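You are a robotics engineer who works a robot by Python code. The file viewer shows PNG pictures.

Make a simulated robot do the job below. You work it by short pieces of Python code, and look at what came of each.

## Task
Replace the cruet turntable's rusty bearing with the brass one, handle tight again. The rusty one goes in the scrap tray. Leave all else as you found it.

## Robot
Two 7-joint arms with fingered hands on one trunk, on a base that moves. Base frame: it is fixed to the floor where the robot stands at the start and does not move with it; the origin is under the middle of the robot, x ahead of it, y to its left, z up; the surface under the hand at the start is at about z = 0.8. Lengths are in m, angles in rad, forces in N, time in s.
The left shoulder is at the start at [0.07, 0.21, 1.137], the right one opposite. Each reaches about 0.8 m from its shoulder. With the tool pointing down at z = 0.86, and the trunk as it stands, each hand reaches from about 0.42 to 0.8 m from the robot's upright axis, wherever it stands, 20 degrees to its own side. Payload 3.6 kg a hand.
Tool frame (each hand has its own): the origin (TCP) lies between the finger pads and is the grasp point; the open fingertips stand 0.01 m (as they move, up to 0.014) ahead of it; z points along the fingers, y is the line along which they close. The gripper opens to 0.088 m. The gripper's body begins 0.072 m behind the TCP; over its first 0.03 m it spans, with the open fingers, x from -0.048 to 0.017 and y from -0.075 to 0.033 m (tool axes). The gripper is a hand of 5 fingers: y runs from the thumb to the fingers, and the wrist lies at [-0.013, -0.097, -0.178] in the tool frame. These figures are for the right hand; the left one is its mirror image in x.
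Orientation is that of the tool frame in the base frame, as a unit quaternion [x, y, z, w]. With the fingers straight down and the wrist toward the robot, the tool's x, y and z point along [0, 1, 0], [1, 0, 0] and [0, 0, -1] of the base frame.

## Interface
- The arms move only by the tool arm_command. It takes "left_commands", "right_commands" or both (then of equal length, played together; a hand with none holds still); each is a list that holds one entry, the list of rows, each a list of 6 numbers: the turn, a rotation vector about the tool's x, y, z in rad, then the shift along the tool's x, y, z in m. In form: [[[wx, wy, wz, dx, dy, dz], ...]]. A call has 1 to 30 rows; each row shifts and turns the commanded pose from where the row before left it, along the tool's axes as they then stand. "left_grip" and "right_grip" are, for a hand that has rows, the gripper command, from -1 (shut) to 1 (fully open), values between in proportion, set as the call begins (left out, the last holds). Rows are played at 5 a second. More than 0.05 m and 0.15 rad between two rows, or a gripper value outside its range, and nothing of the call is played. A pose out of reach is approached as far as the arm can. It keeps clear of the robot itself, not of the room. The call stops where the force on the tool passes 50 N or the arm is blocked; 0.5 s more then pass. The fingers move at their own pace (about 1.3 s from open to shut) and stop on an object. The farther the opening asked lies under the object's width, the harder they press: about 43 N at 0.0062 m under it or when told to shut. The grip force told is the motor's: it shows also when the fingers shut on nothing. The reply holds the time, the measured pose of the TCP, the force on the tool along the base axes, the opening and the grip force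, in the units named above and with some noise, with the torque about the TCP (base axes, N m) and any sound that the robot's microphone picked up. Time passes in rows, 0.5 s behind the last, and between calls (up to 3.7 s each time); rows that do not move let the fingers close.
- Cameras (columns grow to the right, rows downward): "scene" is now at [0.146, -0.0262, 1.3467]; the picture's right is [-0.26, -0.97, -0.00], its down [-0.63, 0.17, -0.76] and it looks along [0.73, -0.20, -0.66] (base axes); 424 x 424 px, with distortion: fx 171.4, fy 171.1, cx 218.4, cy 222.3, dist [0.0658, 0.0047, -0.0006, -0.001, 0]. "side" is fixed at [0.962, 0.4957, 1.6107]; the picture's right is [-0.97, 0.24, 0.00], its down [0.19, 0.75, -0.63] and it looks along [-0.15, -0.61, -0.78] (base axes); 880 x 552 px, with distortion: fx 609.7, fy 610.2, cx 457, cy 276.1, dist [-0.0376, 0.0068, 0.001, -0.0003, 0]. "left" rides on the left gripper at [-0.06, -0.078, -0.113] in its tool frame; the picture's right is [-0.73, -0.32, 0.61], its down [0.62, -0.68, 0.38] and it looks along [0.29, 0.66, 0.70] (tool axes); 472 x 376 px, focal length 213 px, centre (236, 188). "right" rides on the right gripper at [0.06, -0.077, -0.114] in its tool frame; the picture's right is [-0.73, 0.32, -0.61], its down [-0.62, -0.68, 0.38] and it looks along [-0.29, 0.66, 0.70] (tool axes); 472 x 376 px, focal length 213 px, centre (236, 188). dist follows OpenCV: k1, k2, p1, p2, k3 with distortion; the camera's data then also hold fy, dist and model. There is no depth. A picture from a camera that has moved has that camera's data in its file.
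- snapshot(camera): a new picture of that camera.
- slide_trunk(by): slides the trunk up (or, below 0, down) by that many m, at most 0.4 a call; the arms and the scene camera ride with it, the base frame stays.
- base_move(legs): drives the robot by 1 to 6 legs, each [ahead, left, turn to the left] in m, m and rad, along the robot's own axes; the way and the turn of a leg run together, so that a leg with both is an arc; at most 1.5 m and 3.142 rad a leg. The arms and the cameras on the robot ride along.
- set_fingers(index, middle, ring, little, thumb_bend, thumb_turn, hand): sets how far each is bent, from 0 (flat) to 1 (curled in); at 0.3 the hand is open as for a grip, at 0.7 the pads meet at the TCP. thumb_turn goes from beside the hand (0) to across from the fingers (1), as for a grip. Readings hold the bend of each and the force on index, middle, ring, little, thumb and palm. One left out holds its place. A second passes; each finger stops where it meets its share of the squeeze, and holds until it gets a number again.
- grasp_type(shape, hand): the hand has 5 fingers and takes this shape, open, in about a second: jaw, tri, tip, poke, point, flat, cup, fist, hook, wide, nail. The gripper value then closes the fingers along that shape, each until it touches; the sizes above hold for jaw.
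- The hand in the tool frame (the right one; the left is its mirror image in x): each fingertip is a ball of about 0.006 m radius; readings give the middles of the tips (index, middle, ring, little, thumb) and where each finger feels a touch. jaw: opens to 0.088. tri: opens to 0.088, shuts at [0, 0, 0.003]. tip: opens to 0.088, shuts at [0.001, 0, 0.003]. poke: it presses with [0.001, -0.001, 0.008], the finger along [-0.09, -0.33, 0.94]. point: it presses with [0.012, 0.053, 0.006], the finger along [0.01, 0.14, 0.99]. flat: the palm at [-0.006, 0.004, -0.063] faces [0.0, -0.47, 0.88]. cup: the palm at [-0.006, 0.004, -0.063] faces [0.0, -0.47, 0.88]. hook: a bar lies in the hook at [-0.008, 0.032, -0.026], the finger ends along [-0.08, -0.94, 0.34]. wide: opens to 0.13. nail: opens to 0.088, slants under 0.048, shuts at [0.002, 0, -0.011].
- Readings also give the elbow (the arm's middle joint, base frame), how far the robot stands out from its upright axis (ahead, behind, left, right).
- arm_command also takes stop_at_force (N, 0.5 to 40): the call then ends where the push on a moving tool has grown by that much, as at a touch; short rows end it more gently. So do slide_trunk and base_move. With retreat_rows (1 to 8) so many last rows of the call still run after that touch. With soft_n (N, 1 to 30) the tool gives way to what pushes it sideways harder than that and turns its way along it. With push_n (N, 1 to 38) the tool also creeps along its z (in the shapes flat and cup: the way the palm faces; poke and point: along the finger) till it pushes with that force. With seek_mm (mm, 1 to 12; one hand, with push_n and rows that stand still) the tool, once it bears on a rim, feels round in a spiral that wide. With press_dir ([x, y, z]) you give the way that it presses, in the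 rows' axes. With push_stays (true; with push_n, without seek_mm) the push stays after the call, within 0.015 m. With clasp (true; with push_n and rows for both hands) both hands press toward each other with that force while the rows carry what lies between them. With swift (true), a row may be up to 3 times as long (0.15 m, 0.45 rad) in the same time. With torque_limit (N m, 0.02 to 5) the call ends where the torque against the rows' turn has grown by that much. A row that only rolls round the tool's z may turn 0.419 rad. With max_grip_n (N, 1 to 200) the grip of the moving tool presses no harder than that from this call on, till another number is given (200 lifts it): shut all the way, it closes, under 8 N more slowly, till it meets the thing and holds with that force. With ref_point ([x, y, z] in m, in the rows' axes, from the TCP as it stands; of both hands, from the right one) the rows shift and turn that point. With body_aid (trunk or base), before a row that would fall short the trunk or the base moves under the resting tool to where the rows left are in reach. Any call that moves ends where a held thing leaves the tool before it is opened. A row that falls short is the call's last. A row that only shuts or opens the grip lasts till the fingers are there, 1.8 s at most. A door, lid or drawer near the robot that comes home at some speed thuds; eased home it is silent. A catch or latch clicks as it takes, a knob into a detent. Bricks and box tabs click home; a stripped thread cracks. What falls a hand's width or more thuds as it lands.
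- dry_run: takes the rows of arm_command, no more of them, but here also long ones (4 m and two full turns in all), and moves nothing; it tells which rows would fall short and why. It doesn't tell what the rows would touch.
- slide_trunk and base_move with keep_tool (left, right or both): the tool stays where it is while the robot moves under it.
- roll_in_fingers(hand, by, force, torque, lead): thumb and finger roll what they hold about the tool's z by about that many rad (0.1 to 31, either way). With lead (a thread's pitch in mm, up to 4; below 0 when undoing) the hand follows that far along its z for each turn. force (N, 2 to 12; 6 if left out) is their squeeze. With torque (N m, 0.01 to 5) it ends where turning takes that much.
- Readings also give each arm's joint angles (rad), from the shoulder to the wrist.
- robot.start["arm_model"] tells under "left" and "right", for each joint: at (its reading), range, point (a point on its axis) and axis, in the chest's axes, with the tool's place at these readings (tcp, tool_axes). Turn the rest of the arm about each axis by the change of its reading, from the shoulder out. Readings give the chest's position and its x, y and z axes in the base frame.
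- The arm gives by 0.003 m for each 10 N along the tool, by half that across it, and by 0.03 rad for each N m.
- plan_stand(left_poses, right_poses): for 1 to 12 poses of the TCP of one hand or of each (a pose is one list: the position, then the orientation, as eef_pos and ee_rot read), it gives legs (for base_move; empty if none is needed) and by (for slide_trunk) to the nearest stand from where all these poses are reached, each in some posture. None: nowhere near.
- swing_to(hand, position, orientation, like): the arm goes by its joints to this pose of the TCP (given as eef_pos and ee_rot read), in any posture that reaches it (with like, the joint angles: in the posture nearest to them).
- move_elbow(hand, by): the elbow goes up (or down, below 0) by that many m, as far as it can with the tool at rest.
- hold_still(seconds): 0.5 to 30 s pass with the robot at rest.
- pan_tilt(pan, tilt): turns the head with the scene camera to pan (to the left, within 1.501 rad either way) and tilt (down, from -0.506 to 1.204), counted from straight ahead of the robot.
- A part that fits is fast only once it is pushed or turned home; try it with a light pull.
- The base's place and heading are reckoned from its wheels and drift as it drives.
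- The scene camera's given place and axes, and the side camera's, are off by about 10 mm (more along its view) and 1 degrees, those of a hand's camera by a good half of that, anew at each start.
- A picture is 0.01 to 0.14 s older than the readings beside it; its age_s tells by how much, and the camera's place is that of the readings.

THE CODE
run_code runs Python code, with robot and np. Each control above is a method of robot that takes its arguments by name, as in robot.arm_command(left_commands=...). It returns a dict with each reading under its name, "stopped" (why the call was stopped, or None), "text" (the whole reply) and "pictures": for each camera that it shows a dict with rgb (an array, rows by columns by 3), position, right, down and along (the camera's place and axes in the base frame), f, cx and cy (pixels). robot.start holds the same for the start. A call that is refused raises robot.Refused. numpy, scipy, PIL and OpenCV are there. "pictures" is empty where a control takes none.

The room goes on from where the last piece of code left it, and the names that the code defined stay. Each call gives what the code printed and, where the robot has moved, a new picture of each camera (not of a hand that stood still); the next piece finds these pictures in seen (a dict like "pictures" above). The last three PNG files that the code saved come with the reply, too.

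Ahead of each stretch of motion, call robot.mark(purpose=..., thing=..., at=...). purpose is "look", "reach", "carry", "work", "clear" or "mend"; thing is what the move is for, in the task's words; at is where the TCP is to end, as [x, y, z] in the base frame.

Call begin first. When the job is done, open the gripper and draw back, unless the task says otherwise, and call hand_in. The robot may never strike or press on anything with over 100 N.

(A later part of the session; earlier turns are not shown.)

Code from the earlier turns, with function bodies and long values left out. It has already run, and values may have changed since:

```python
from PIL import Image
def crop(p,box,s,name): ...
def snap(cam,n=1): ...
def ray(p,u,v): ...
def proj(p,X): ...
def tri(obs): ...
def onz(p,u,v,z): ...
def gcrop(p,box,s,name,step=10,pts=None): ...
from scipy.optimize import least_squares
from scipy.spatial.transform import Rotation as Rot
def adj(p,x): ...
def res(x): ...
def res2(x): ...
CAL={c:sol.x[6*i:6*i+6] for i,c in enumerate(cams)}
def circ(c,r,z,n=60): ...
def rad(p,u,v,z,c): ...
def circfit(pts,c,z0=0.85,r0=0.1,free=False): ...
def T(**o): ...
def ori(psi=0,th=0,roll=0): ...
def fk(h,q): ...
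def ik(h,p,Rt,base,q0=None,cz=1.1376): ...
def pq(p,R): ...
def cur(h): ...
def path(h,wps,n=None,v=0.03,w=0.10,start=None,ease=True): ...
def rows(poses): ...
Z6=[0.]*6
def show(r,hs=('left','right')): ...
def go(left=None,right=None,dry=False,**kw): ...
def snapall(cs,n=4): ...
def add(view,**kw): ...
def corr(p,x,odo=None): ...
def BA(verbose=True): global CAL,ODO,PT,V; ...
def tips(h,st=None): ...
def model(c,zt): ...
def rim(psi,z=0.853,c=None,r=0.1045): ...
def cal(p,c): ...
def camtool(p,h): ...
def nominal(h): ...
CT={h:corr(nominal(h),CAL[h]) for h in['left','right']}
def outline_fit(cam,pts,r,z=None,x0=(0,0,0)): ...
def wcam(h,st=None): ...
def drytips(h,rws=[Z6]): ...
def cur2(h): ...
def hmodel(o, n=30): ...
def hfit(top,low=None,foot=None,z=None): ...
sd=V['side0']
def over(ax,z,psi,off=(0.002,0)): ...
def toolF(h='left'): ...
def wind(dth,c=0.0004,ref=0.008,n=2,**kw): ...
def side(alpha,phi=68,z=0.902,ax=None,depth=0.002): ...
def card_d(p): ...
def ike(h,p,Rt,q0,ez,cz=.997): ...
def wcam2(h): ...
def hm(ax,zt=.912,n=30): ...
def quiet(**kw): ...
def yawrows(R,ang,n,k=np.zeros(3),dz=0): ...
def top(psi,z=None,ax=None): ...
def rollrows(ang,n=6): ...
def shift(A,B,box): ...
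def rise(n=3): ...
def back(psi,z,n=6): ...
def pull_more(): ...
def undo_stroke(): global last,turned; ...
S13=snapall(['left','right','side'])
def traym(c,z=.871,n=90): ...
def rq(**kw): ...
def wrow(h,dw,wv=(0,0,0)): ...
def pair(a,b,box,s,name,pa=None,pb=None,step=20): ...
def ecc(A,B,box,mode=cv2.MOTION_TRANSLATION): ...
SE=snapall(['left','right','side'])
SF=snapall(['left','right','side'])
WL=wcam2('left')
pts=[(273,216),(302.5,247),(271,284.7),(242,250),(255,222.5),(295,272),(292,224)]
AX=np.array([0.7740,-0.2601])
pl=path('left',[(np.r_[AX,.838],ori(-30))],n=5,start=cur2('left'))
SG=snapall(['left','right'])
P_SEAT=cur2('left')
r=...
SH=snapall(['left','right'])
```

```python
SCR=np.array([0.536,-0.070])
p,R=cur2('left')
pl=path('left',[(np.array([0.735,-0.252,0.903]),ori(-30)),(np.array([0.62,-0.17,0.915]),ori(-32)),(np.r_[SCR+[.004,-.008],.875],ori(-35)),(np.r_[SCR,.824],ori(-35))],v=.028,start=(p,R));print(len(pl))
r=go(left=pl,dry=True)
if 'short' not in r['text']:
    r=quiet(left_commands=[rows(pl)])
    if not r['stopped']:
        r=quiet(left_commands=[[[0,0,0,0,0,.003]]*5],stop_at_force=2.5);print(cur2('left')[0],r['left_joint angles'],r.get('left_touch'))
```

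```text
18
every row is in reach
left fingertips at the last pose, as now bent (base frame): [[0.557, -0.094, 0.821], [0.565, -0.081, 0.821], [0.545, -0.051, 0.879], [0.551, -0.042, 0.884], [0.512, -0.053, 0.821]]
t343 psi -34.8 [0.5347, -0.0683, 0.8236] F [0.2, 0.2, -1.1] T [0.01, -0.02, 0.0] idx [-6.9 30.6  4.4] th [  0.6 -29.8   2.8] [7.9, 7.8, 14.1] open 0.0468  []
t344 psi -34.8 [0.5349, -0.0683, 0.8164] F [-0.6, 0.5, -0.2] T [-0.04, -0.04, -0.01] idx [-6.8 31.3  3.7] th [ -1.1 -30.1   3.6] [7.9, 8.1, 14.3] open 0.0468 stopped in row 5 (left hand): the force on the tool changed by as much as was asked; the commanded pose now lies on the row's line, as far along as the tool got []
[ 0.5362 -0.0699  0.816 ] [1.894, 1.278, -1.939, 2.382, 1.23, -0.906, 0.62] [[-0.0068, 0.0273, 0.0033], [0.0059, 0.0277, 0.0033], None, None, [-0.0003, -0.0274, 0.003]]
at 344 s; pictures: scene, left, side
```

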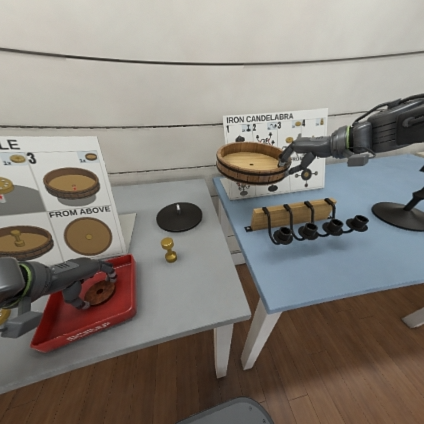

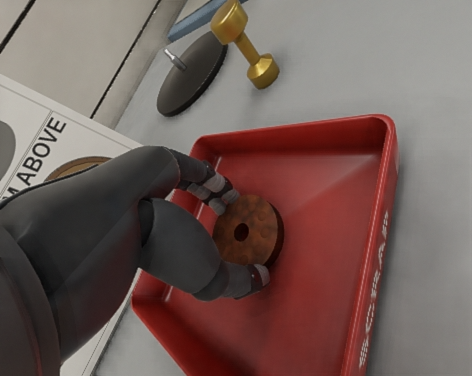

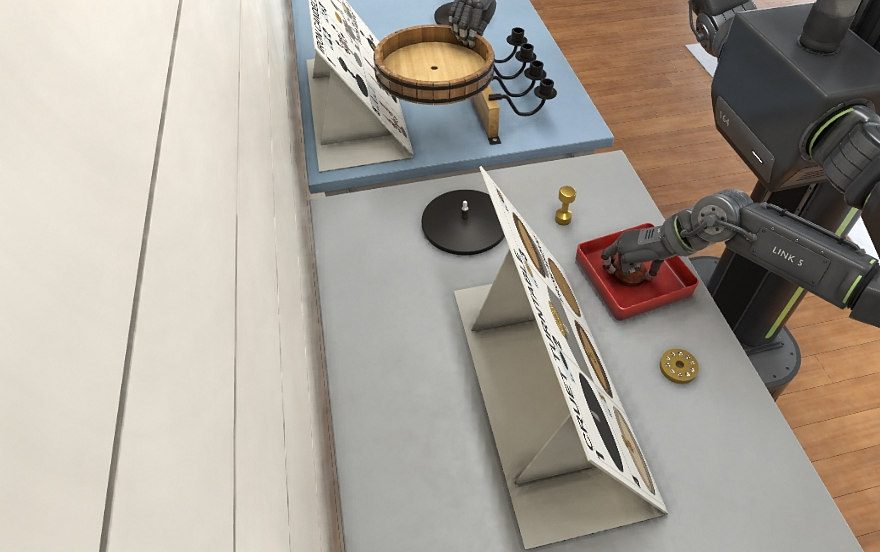

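```python
robot.mark(purpose="clear",thing="the rusty bearing, in the scrap tray",at=[0.536,-0.06,0.865])
r=quiet(left_commands=[[Z6]],left_grip=0.62)
BR=np.array([0.538,0.1185])
robot.mark(purpose="reach",thing="the brass bearing",at=[*BR,0.811])
p,R=cur2('left')
pl=path('left',[(p+[0,.002,.035],R),(np.array([0.537,0.01,0.872]),ori(-33)),(np.r_[BR-[0,.012],.852],ori(-30)),(np.r_[BR,.830],ori(-30))],v=.028,start=(p,R));print(len(pl))
r=go(left=pl,dry=True)
if 'short' not in r['text']:
    r=quiet(left_commands=[rows(pl)])
SI=snapall(['left'])
WL=wcam2('left')
gcrop(SI['left'],(190,170,330,330),6,'a.png',pts=np.r_[proj(WL,circ(BR,.0285,.8125)),proj(WL,circ(BR,.0063,.8125,12))])
```

```text
t347 psi -34.8 [0.536, -0.0703, 0.8164] F [0.1, 0.0, -0.7] T [-0.01, 0.02, -0.05] idx [-7.5 41.1  4.4] th [  0.8 -42.8   3.1] [0.1, 0.0, 0.0] open 0.0737  []
12
every row is in reach
left fingertips at the last pose, as now bent (base frame): [[0.57, 0.091, 0.825], [0.578, 0.104, 0.825], [0.544, 0.14, 0.875], [0.548, 0.148, 0.881], [0.502, 0.14, 0.826]]
t349 psi -30.3 [0.5384, 0.119, 0.8302] F [1.0, 0.0, 0.1] T [0.0, -0.01, 0.01] idx [-7.5 41.1  4.4] th [  0.8 -42.8   3.1] [0.0, 0.1, 0.0] open 0.0737  []
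at 349 s; pictures: scene, left, side, a.png
```

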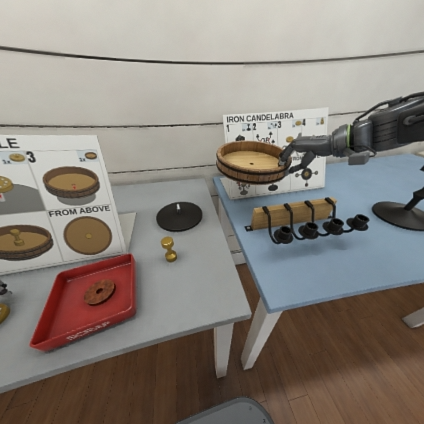

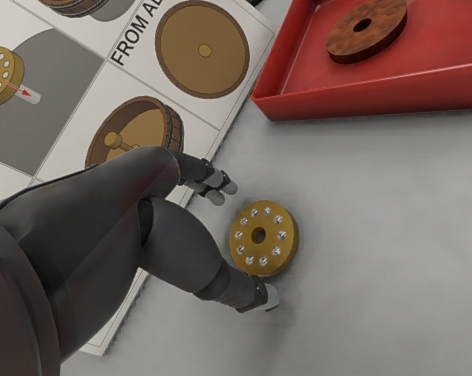

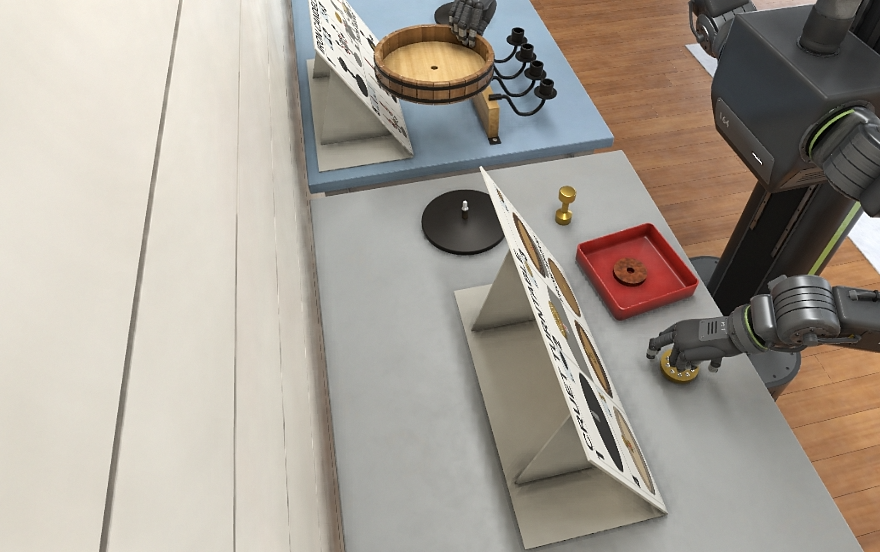

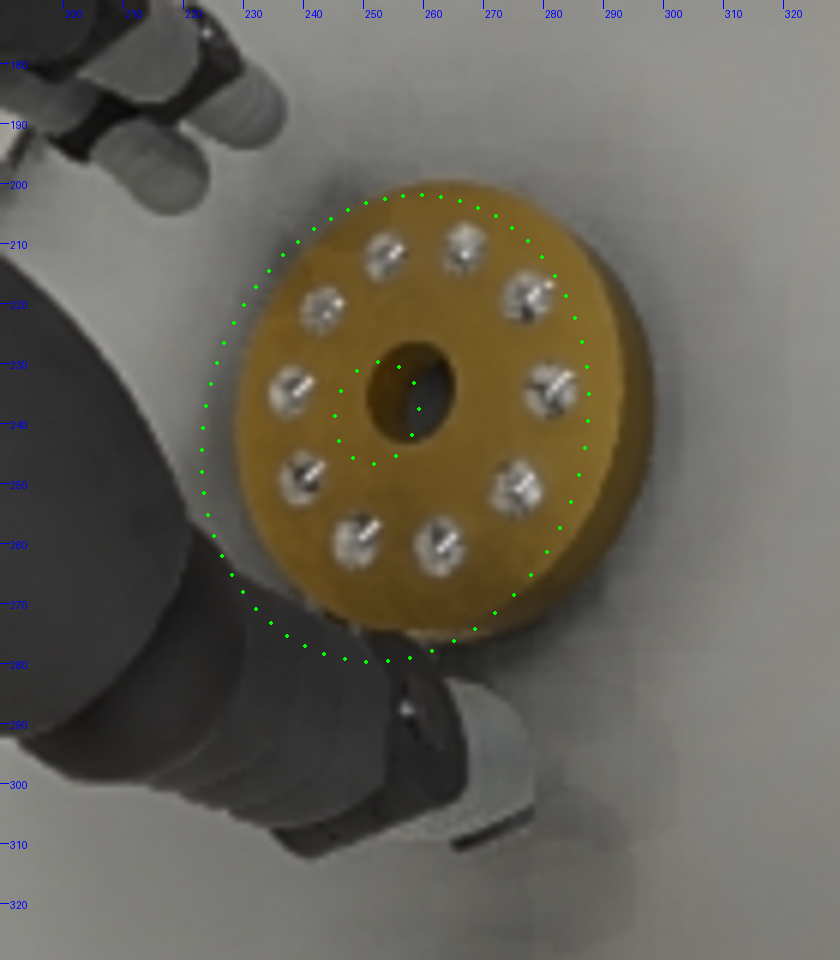

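```python
pts=[(264,199.7),(293.5,235),(228.5,242),(257,274.3),(244,206.5),(283,210),(283,263),(234,261)]
print(outline_fit(WL,pts,.0278,x0=(*BR,.812)),onz(WL,257.8,234.7,.8125),onz(WL,257.8,234.7,.811))
BR=onz(WL,257.8,234.7,.8125)[:2]
p,R=cur2('left')
pl=path('left',[(np.r_[BR,.818],ori(-30))],n=4,start=(p,R))
r=quiet(left_commands=[rows(pl)])
if not r['stopped']:
    r=quiet(left_commands=[[[0,0,0,0,0,.0018]]*4],stop_at_force=2);print(cur2('left')[0],r.get('left_touch'))
SJ=snapall(['left'])
gcrop(SJ['left'],(170,150,320,330),6,'a.png',pts=np.r_[proj(CT['left'],circ([0,0],.0285,-.0015))])
```

```text
(array([0.5359, 0.1144, 0.8114]), array([-0.1 ,  0.6 ,  0.02, -0.52,  0.72, -1.2 ,  0.71, -0.35])) [0.5349 0.1141 0.8125] [0.5359 0.1142 0.811 ]
t350 psi -29.7 [0.5337, 0.1162, 0.8176] F [0.8, 0.4, -0.2] T [-0.03, 0.0, 0.04] idx [-7.5 41.1  4.4] th [  0.8 -42.8   3.1] [0.1, 0.1, 0.0] open 0.0737  []
t352 psi -29.7 [0.5356, 0.1153, 0.8112] F [-0.9, 0.3, 0.0] T [-0.01, 0.02, 0.02] idx [-7.5 41.1  4.4] th [  0.8 -42.8   3.1] [0.0, 0.0, 0.0] open 0.0737  []
[0.535  0.114  0.8111] None
at 352 s; pictures: scene, left, side, a.png
```

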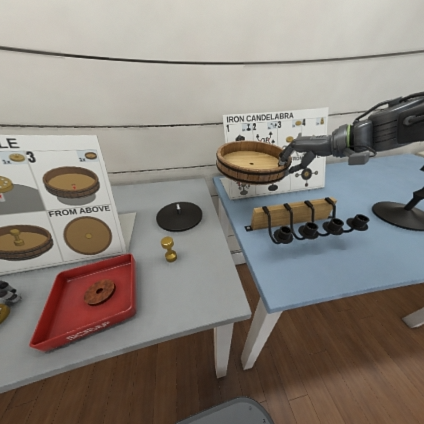

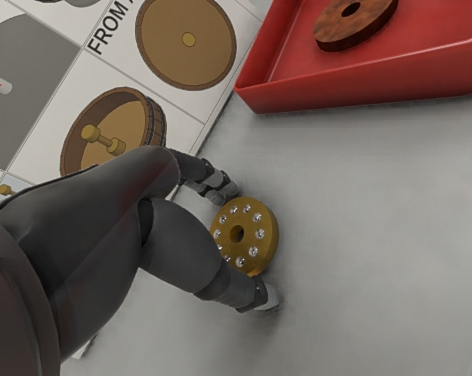

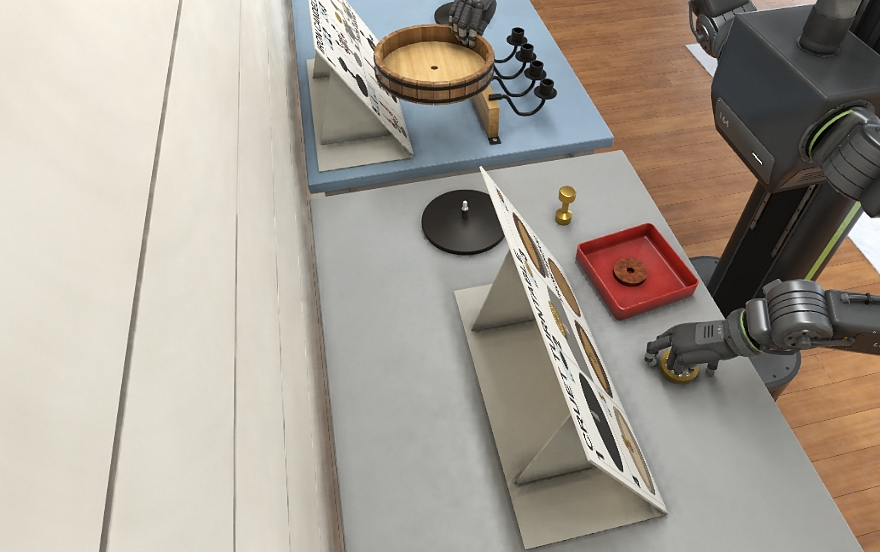

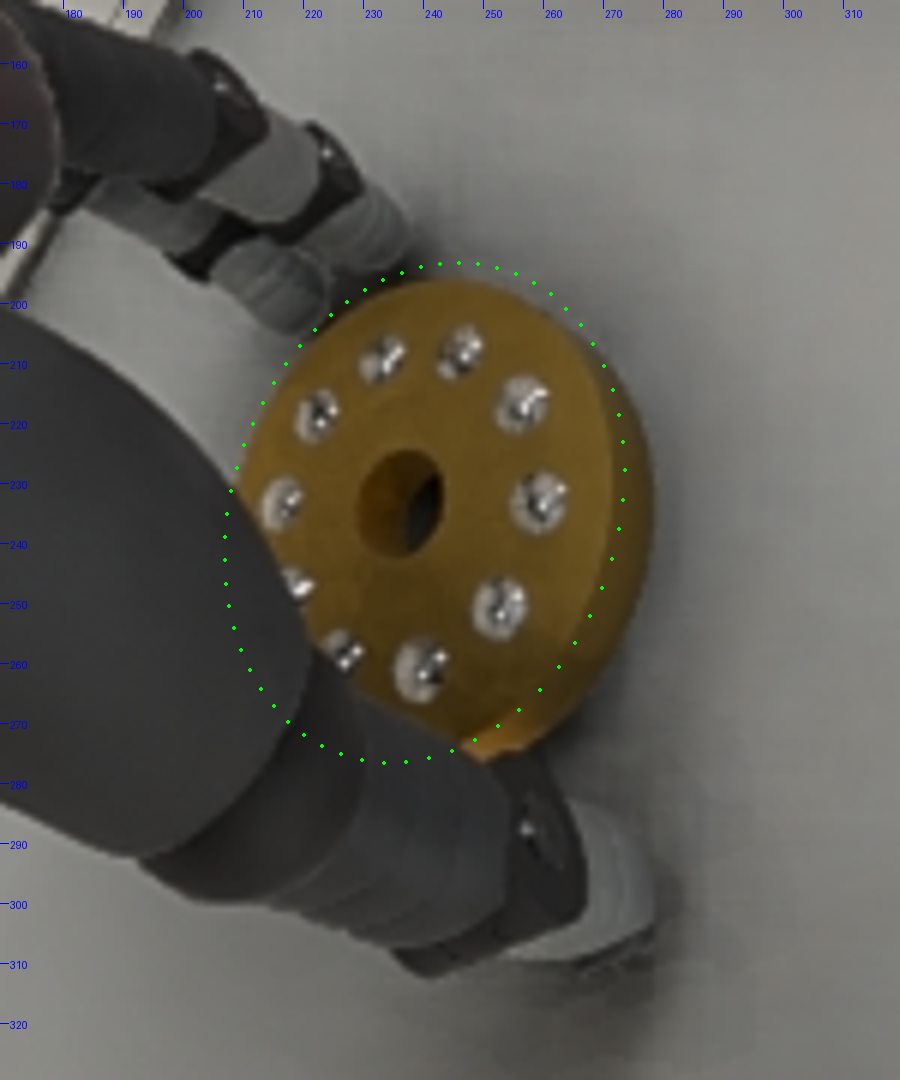

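```python
robot.mark(purpose="carry",thing="the brass bearing, onto the spindle",at=[*AX,0.829])
r=quiet(left_commands=[[Z6,Z6]],left_grip=-1,max_grip_n=15);print(r.get('left_touch'),r.get('left_mean force'))
if not r['stopped'] and r['left_opening']>.04:
    p,R=cur2('left')
    pl=path('left',[(p+[0,-.003,.03],R),(np.array([0.55,0.0,0.89]),ori(-32)),(np.array([0.615,-0.16,0.918]),ori(-32)),(np.array([0.735,-0.252,0.905]),ori(-30)),(np.r_[AX,.874],ori(-30))],v=.028,start=(p,R));print(len(pl))
    r=go(left=pl,dry=True)
    if 'short' not in r['text']:
        r=quiet(left_commands=[rows(pl)+[Z6]*2]);print(r.get('left_touch'),r.get('left_mean force'),cur2('left')[0])
SK=snapall(['left','right','side'])
gcrop(SK['left'],(170,150,320,330),6,'a.png',pts=np.r_[proj(CT['left'],circ([0,0],.0285,-.0015))])
gcrop(SK['right'],(50,55,190,185),7,'b.png')
pair(SH['left'],SK['left'],(215,205,270,260),10,'c.png',step=5)
```

```text
t354 psi -29.7 [0.5357, 0.1155, 0.8109] F [0.5, 0.2, -0.3] T [0.04, 0.0, 0.0] idx [-7.1 29.3  3.4] th [ -0.1 -31.6   2.4] [7.4, 7.3, 14.1] open 0.0482  []
[[-0.0052, 0.026, 0.0022], [0.0069, 0.027, 0.0032], None, None, [0.0007, -0.0275, 0.0032]] [0.08, -0.23, 0.0]
24
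every row is in reach
left fingertips at the last pose, as now bent (base frame): [[0.795, -0.281, 0.871], [0.803, -0.27, 0.871], [0.779, -0.239, 0.924], [0.782, -0.231, 0.929], [0.746, -0.245, 0.871]]
t360 psi -30.3 [0.7725, -0.2591, 0.8722] F [-0.1, 0.2, -0.8] T [-0.02, 0.02, 0.01] idx [-8.6 29.5  3.7] th [ -0.1 -31.6   2.4] [6.2, 7.5, 13.6] open 0.0461  []
[[-0.0072, 0.0251, 0.0031], [0.0076, 0.0258, 0.0033], None, None, [0.0003, -0.0267, 0.0029]] [0.13, -0.11, -1.79] [ 0.7728 -0.2602  0.874 ]
at 360 s; pictures: scene, left, side, a.png, b.png, c.png
```

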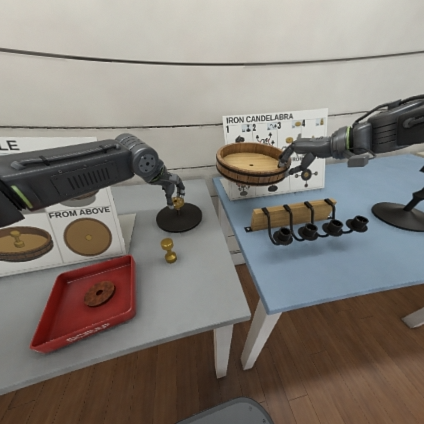

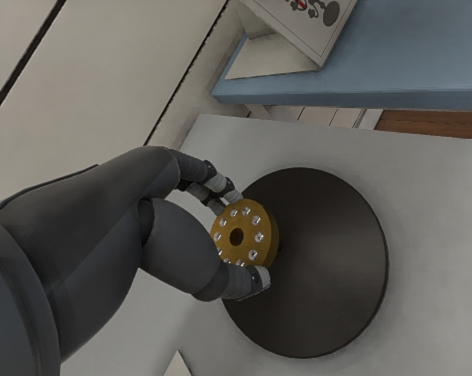

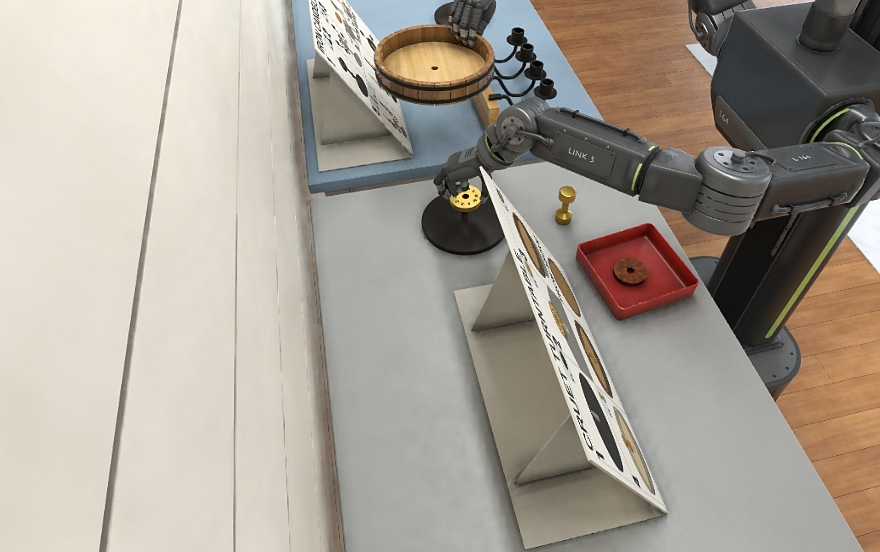

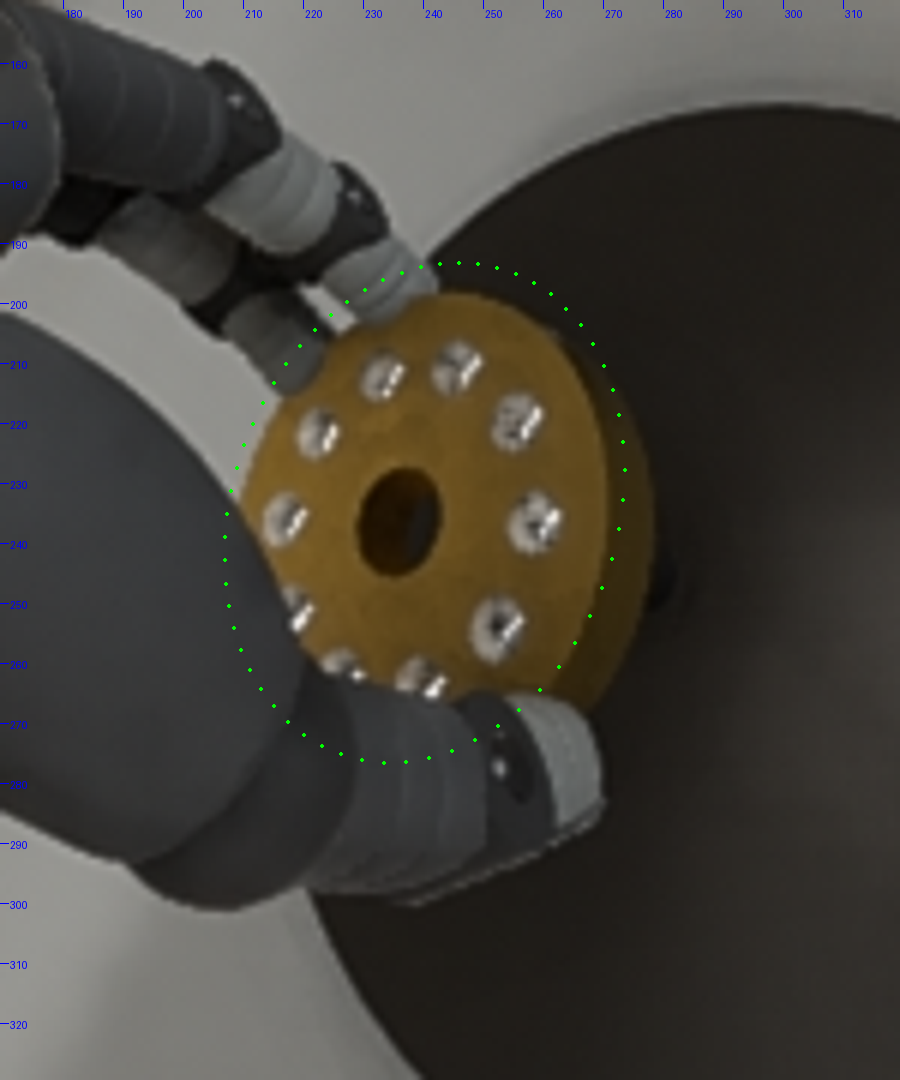

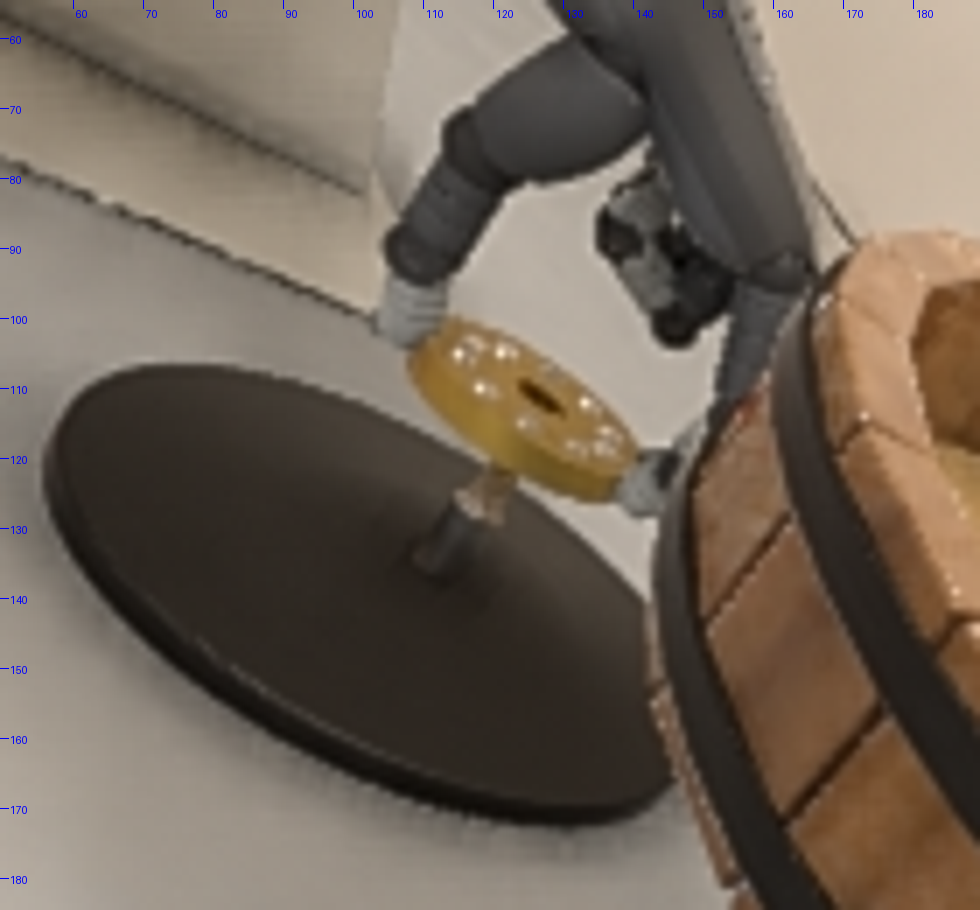

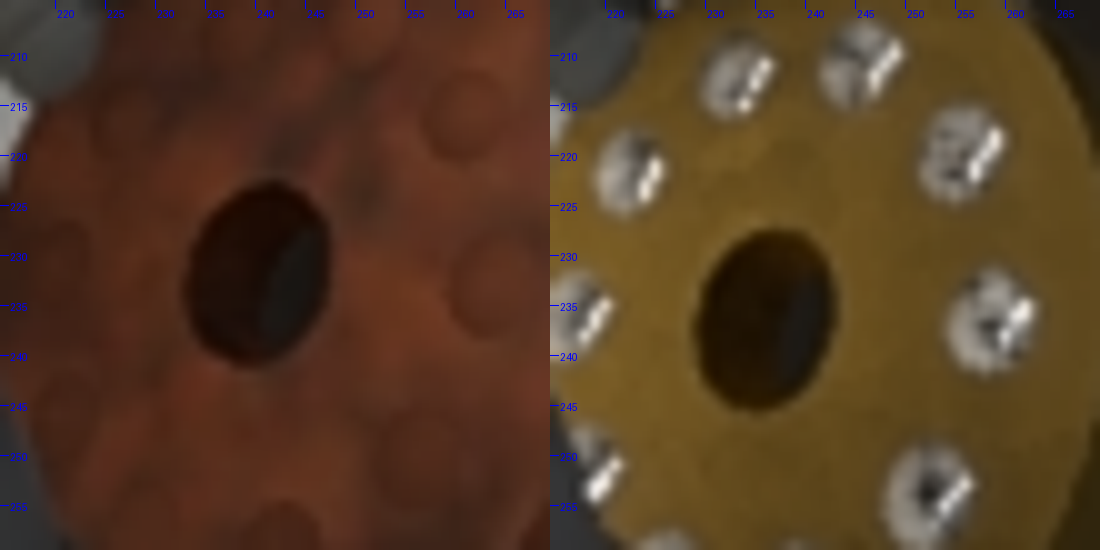

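```python
ct=CT['left']
bJ=np.array([(246.0,208.3),(233.3,209.2),(222.3,218.6),(216.3,233.4),(226.3,258.3),(239.5,261.2),(252.7,250.8),(259.2,233.0),(256.5,216.8),(236.3,233.3)])
bK=np.array([(245.3,210.8),(233.2,212.5),(222.4,221.7),(216.7,236.0),(np.nan,np.nan),(np.nan,np.nan),(252.3,254.3),(258.5,236.8),(255.6,219.8),(235.9,236.4)])
oJ=outline_fit(ct,[(245,196),(271.3,229),(209,232),(258,262),(225,203.5),(264,205)],.0278);print(oJ)
z0=oJ[0][2];X=np.array([onz(ct,u,v,z0-(.0006 if i<9 else 0)) for i,(u,v) in enumerate(bJ)]);c0=X[-1];print(c0,np.linalg.norm(X[:9,:2]-c0[:2],axis=1))
ok=~np.isnan(bK[:,0])
def f(x): return np.r_[(proj(ct,(X[ok]-c0)@Rot.from_rotvec(x[3:]).as_matrix().T+c0+x[:3])-bK[ok]).ravel()/.3,x[2]/.001,x[3]/.02]
s=least_squares(f,np.zeros(6));print(s.x,np.degrees(s.x[3:]),np.round(s.fun,1))
hole=c0+s.x[:3];nrm=Rot.from_rotvec(s.x[3:]).apply([0,0,1]);print('hole top',hole,'bottom',hole+.01*nrm)
print('spindle in seat pose',onz(ct,212.3,221.5,-.027),onz(ct,229.3,227.3,-.013),outline_fit(ct,[(247,194),(274.3,229),(260,261),(228,201),(267,204),(218,214)],.0278))
print(P_SEAT[0],cur2('left')[0])
```

```text
(array([0.0022, 0.0023, 0.002 ]), array([-0.35,  0.23,  0.06, -0.21,  0.12,  0.14]))
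[0.0026 0.0016 0.002 ] [0.019  0.019  0.019  0.019  0.0183 0.0196 0.0196 0.0196 0.0196]
[ 0.0014 -0.0016  0.0005  0.0001 -0.0412  0.0062] [ 0.0033 -2.3587  0.3578] [ 0.3  1.3 -0.6 -1.7 -0.  -0.8 -0.1  1.3 -0.5  0.5 -0.2 -1.2  0.4  0.4  0.7  0.2  0.5  0. ]
hole top [0.004  0.     0.0025] bottom [0.0036 0.     0.0125]
spindle in seat pose [-0.001  -0.0002 -0.027 ] [-0.0024 -0.0013 -0.013 ] (array([0.0001, 0.003 , 0.0032]), array([-0.19,  0.26, -0.08,  0.48, -0.21, -0.28]))
[ 0.7741 -0.2597  0.8281] [ 0.7728 -0.2602  0.874 ]
at 360 s; pictures: scene, side
```

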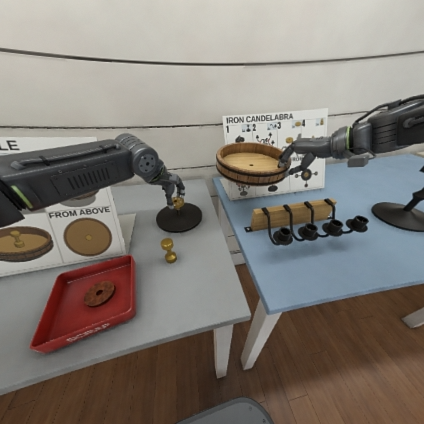

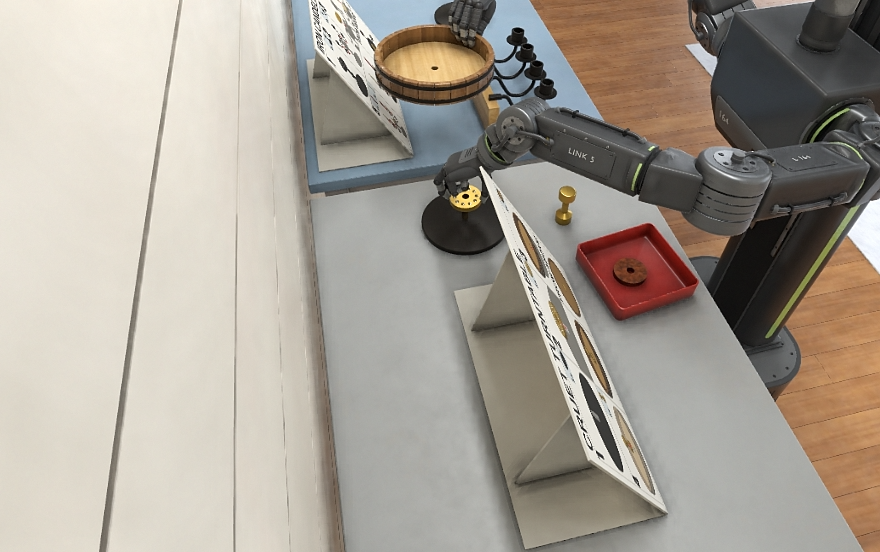

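```python
def blob(I,uv,rad=6,dark=True):
    u,v=int(round(uv[0])),int(round(uv[1]));x=I[v-rad:v+rad+1,u-rad:u+rad+1].astype(float)[...,:2].mean(2)
    yy,xx=np.mgrid[-rad:rad+1,-rad:rad+1];m=xx**2+yy**2<=rad**2
    lo,hi=np.percentile(x[m],3),np.percentile(x[m],80) if dark else x[m].max()
    w=np.clip(((lo+hi)/2-x)/(hi-lo)*3+.5,0,1) if dark else np.clip((x-(lo+hi)/2)/(hi-lo)*3+.5,0,1)
    w=w*m;return np.array([u+(w*xx).sum()/w.sum(),v+(w*yy).sum()/w.sum()])
SBARE=snap('side',1)
A_=gcrop(SF['side'],(445,178,487,222),11,None,step=5);B_=gcrop(SH['left'],(0,0,42,44),11,None)
C_=gcrop(SK['side'],(445,178,487,222),11,None,step=5)
im=Image.new('RGB',(A_.width*2,A_.height));im.paste(A_,(0,0));im.paste(C_,(A_.width,0));im.save('a.png')
hs=blob(SK['side']['rgb'],(465,196),5);hr=blob(SK['right']['rgb'],(127,111),4);print(hs,hr)
WR=wcam2('right');WL=wcam2('left')
print('hole',tri([(sd,*hs),(WR,*hr)]),tri([(sd,*hs),(WL,235.9,236.4)]))
print('spindle',tri([(sd,464.5,201.3),(WR,122.3,121.3)]),'rusty',tri([(sd,464.6,212.4),(WR,114.5,131)]))
```

```text
[465.1682 195.8658] [126.6068 111.2762]
hole (array([ 0.7736, -0.2556,  0.8719]), [0.0002, 0.0002]) (array([ 0.7741, -0.2564,  0.8719]), [0.0006, 0.0006])
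spindle (array([ 0.7734, -0.2617,  0.8532]), [0.0001, 0.0001]) rusty (array([ 0.7733, -0.2597,  0.8272]), [0.0006, 0.0006])
at 360 s; pictures: scene, side, a.png
```

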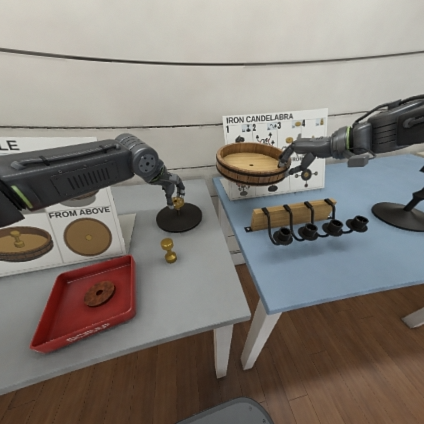

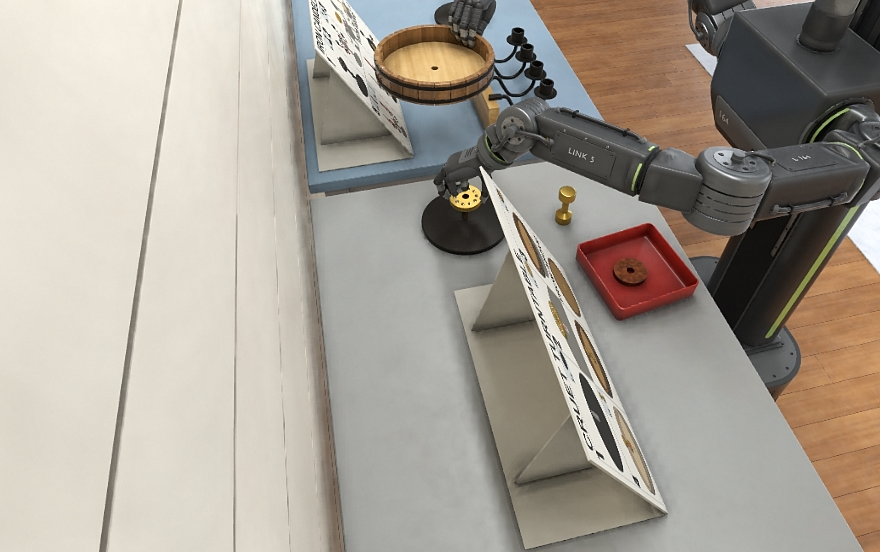

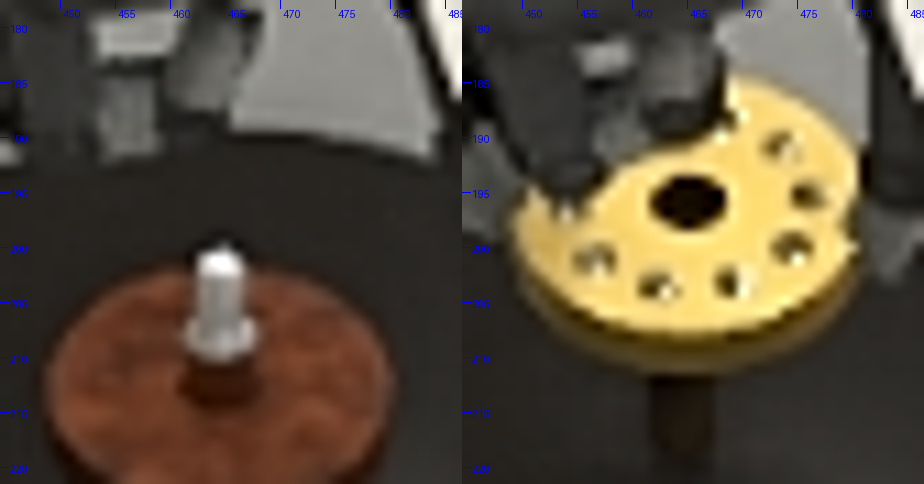

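```python
p,R=cur2('left')
rw=[wrow('left',[.0004,-.0025,-.002]),wrow('left',[.0003,-.0015,-.003])]+[wrow('left',[0,0,-.0045])]*3
r=quiet(left_commands=[rw],stop_at_force=2.5);print(cur2('left')[0])
SL=snapall(['left','right','side'])
gcrop(SL['left'],(205,200,275,270),12,'a.png',step=5)
gcrop(SL['side'],(445,178,487,222),14,'b.png',step=5)
```

```text
t361 psi -30.3 [0.7738, -0.2645, 0.8555] F [0.4, 0.5, -1.6] T [0.05, 0.0, 0.0] idx [-7.  28.9  3.3] th [  0.6 -31.3   3.7] [6.8, 8.5, 14.2] open 0.0462  []
[ 0.7738 -0.2644  0.8552]
at 361 s; pictures: scene, left, side, a.png, b.png
```

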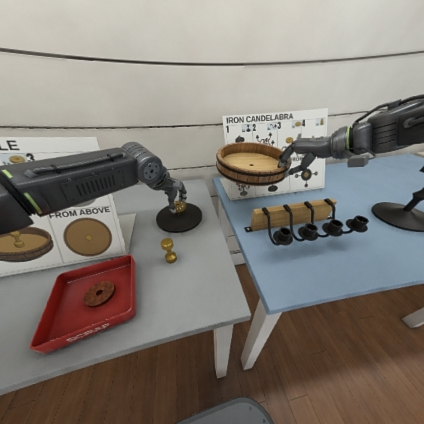

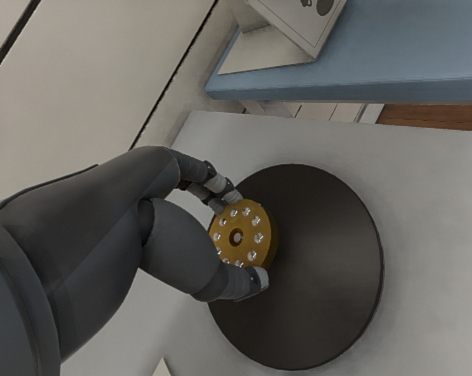

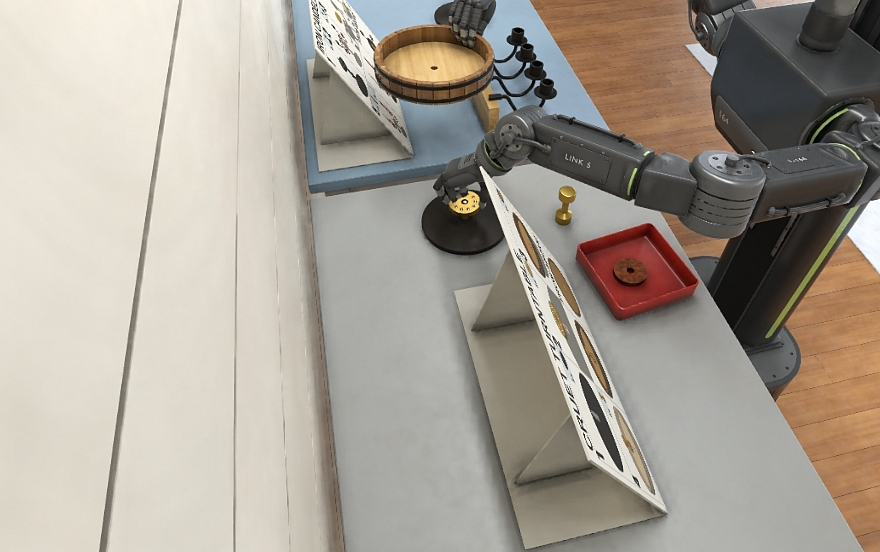

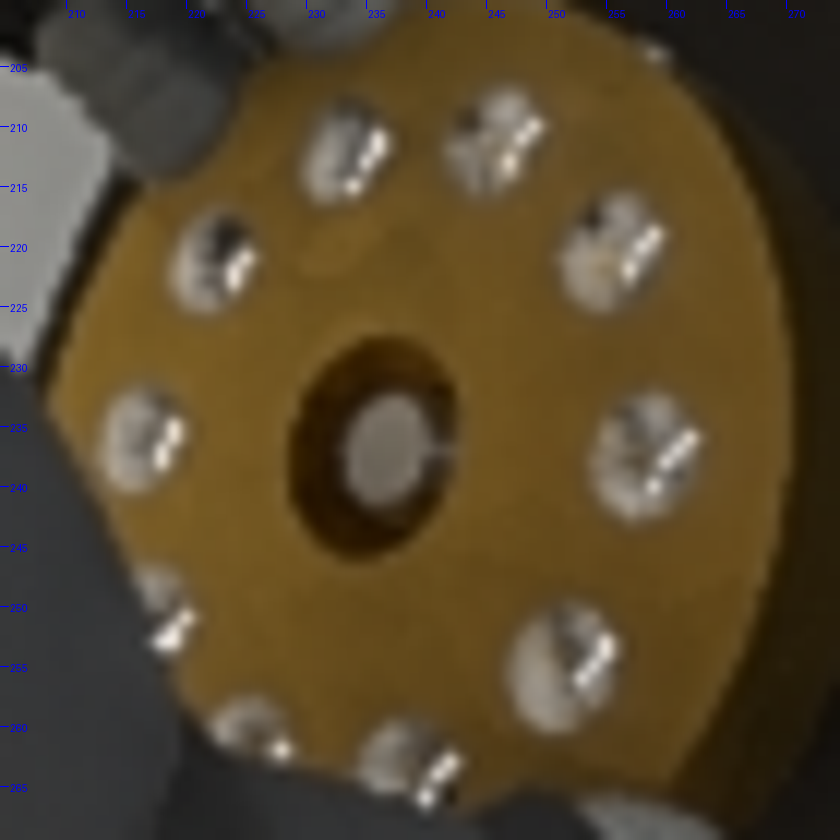

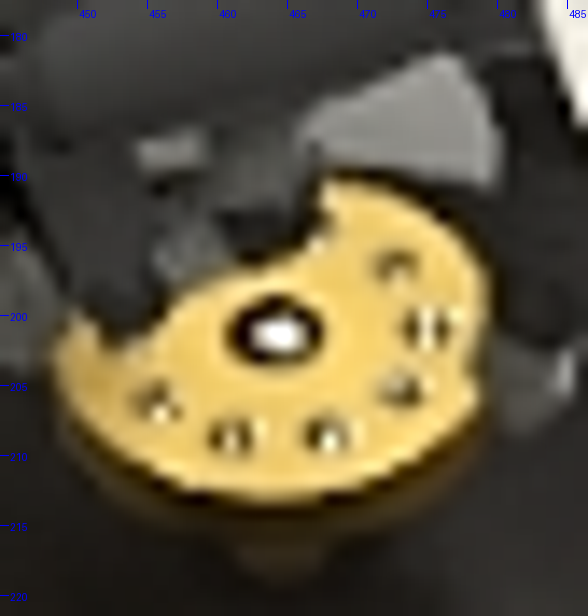

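```python
r=quiet(left_commands=[[wrow('left',[-.0003,0,-.003])]+[wrow('left',[0,0,-.0035])]*8],stop_at_force=4);print(cur2('left')[0],r.get('left_touch'))
SM=snapall(['left','right','side'])
pair(SG['left'],SM['left'],(190,180,300,300),5.5,'a.png',step=10)
pair(SG['right'],SM['right'],(70,85,160,165),6.5,'b.png',step=10)
```

```text
t364 psi -30.3 [0.7737, -0.263, 0.8274] F [-1.1, -0.3, 1.2] T [0.0, -0.02, 0.03] idx [-7.  28.9  3.3] th [ -1.4 -31.5   2.8] [6.6, 8.0, 14.8] open 0.0464 stopped in row 9 (left hand): the force on the tool changed by as much as was asked; the commanded pose now lies on the row's line, as far along as the tool got []
[ 0.7734 -0.2642  0.8273] [[-0.0059, 0.0244, 0.0046], [0.0075, 0.0256, 0.0035], None, None, [-0.0001, -0.028, 0.0028]]
at 364 s; pictures: scene, left, side, a.png, b.png
```

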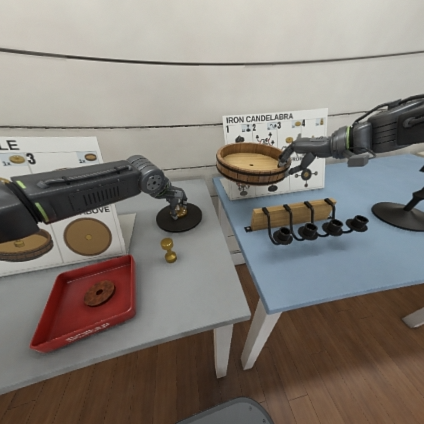

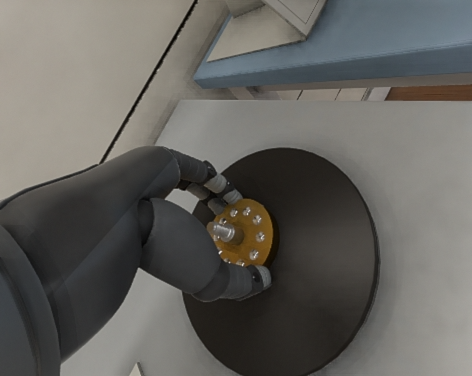

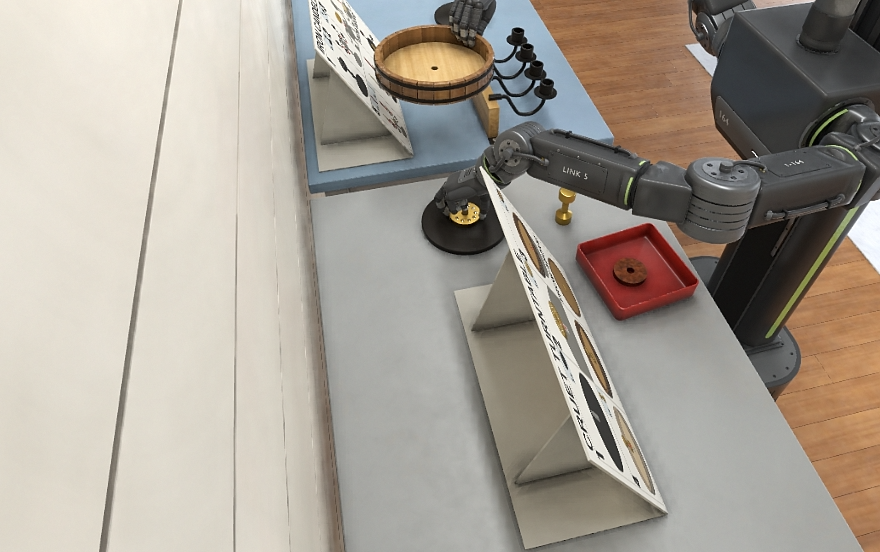

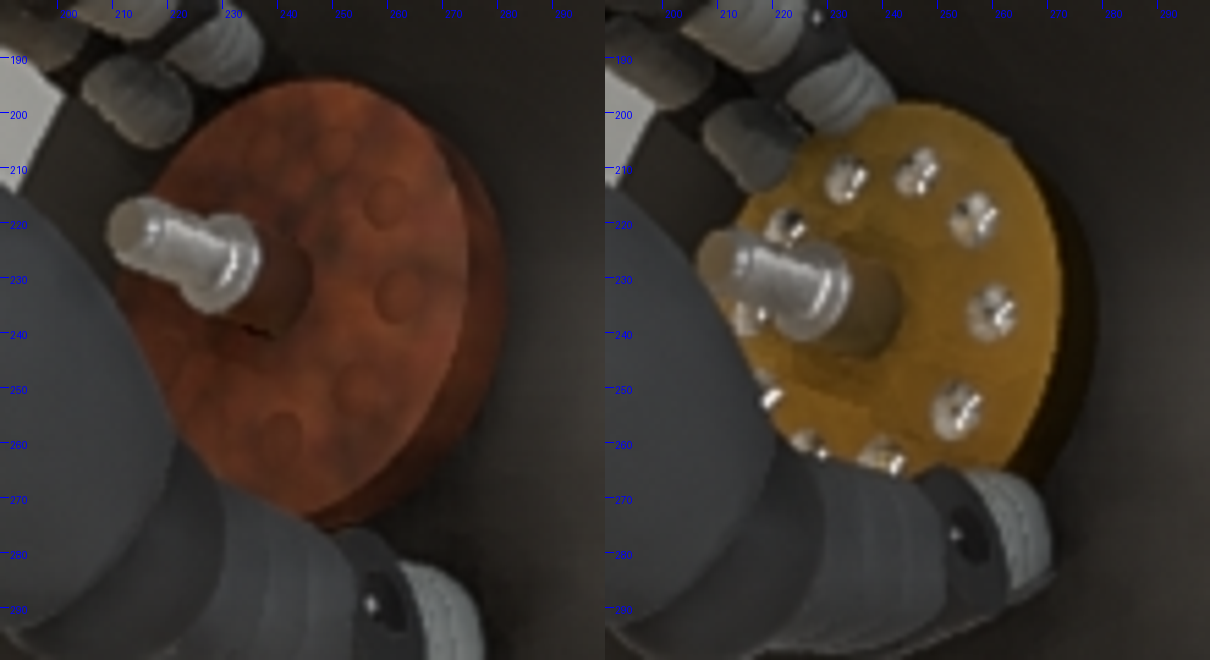

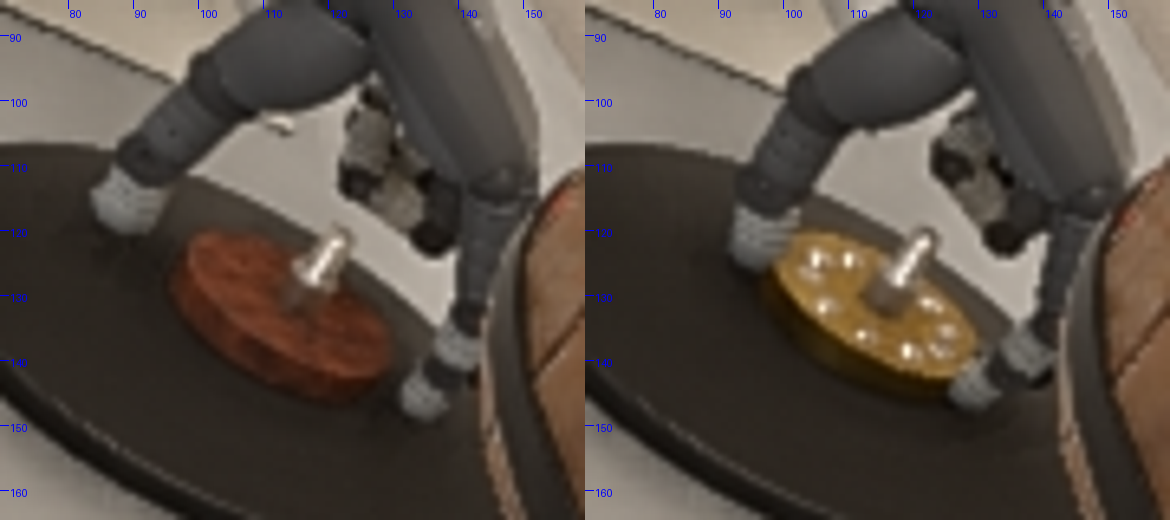

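```python
LW=np.array([0.612,-0.205,0.938])
robot.mark(purpose="clear",thing="the brass bearing, seated on the spindle",at=[float(x) for x in LW])
r=quiet(left_commands=[[Z6]],left_grip=0.62)
p,R=cur2('left')
pl=path('left',[(p+[0,0,.04],R),(np.array([0.715,-0.245,0.918]),ori(-29)),(LW,ori(-25))],v=.028,start=(p,R));print(len(pl))
r=go(left=pl,dry=True)
if 'short' not in r['text']:
    r=quiet(left_commands=[rows(pl)])
SN=snapall(['left','right','side'])
pair(SE['right'],SN['right'],(110,50,300,290),3.2,'a.png',pa=proj(corr(S13['right'],CAL['right']),traym(AX)),pb=proj(corr(S13['right'],CAL['right']),traym(AX)))
gcrop(SN['left'],(150,90,330,260),6,'b.png')
print(r['right_finger forces'],r['right_touch'])
```

```text
t366 psi -30.3 [0.774, -0.2629, 0.8272] F [0.4, -0.1, 0.1] T [0.04, 0.03, 0.02] idx [-6.8 41.1  4.1] th [  0.  -42.4   3.3] [0.0, 0.0, 0.0] open 0.0731  []
12
every row is in reach
left fingertips at the last pose, as now bent (base frame): [[0.646, -0.228, 0.934], [0.652, -0.216, 0.933], [0.614, -0.182, 0.984], [0.618, -0.174, 0.99], [0.573, -0.187, 0.934]]
t368 psi -24.9 [0.6116, -0.2037, 0.9371] F [0.2, 0.1, 0.0] T [0.01, 0.01, 0.0] idx [-6.8 41.1  4.1] th [  0.  -42.4   3.3] [0.1, 0.0, 0.0] open 0.0732  []
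[30.1, 7.6, 5.9, 1.8, 45.3, 0.0] [[0.0062, 0.0064, 0.0035], [-0.007, 0.0048, 0.0016], [-0.0236, 0.0056, -0.002], [-0.036, 0.0131, -0.0122], [0.0003, -0.0059, 0.0029]]
at 368 s; pictures: scene, left, side, a.png, b.png
```

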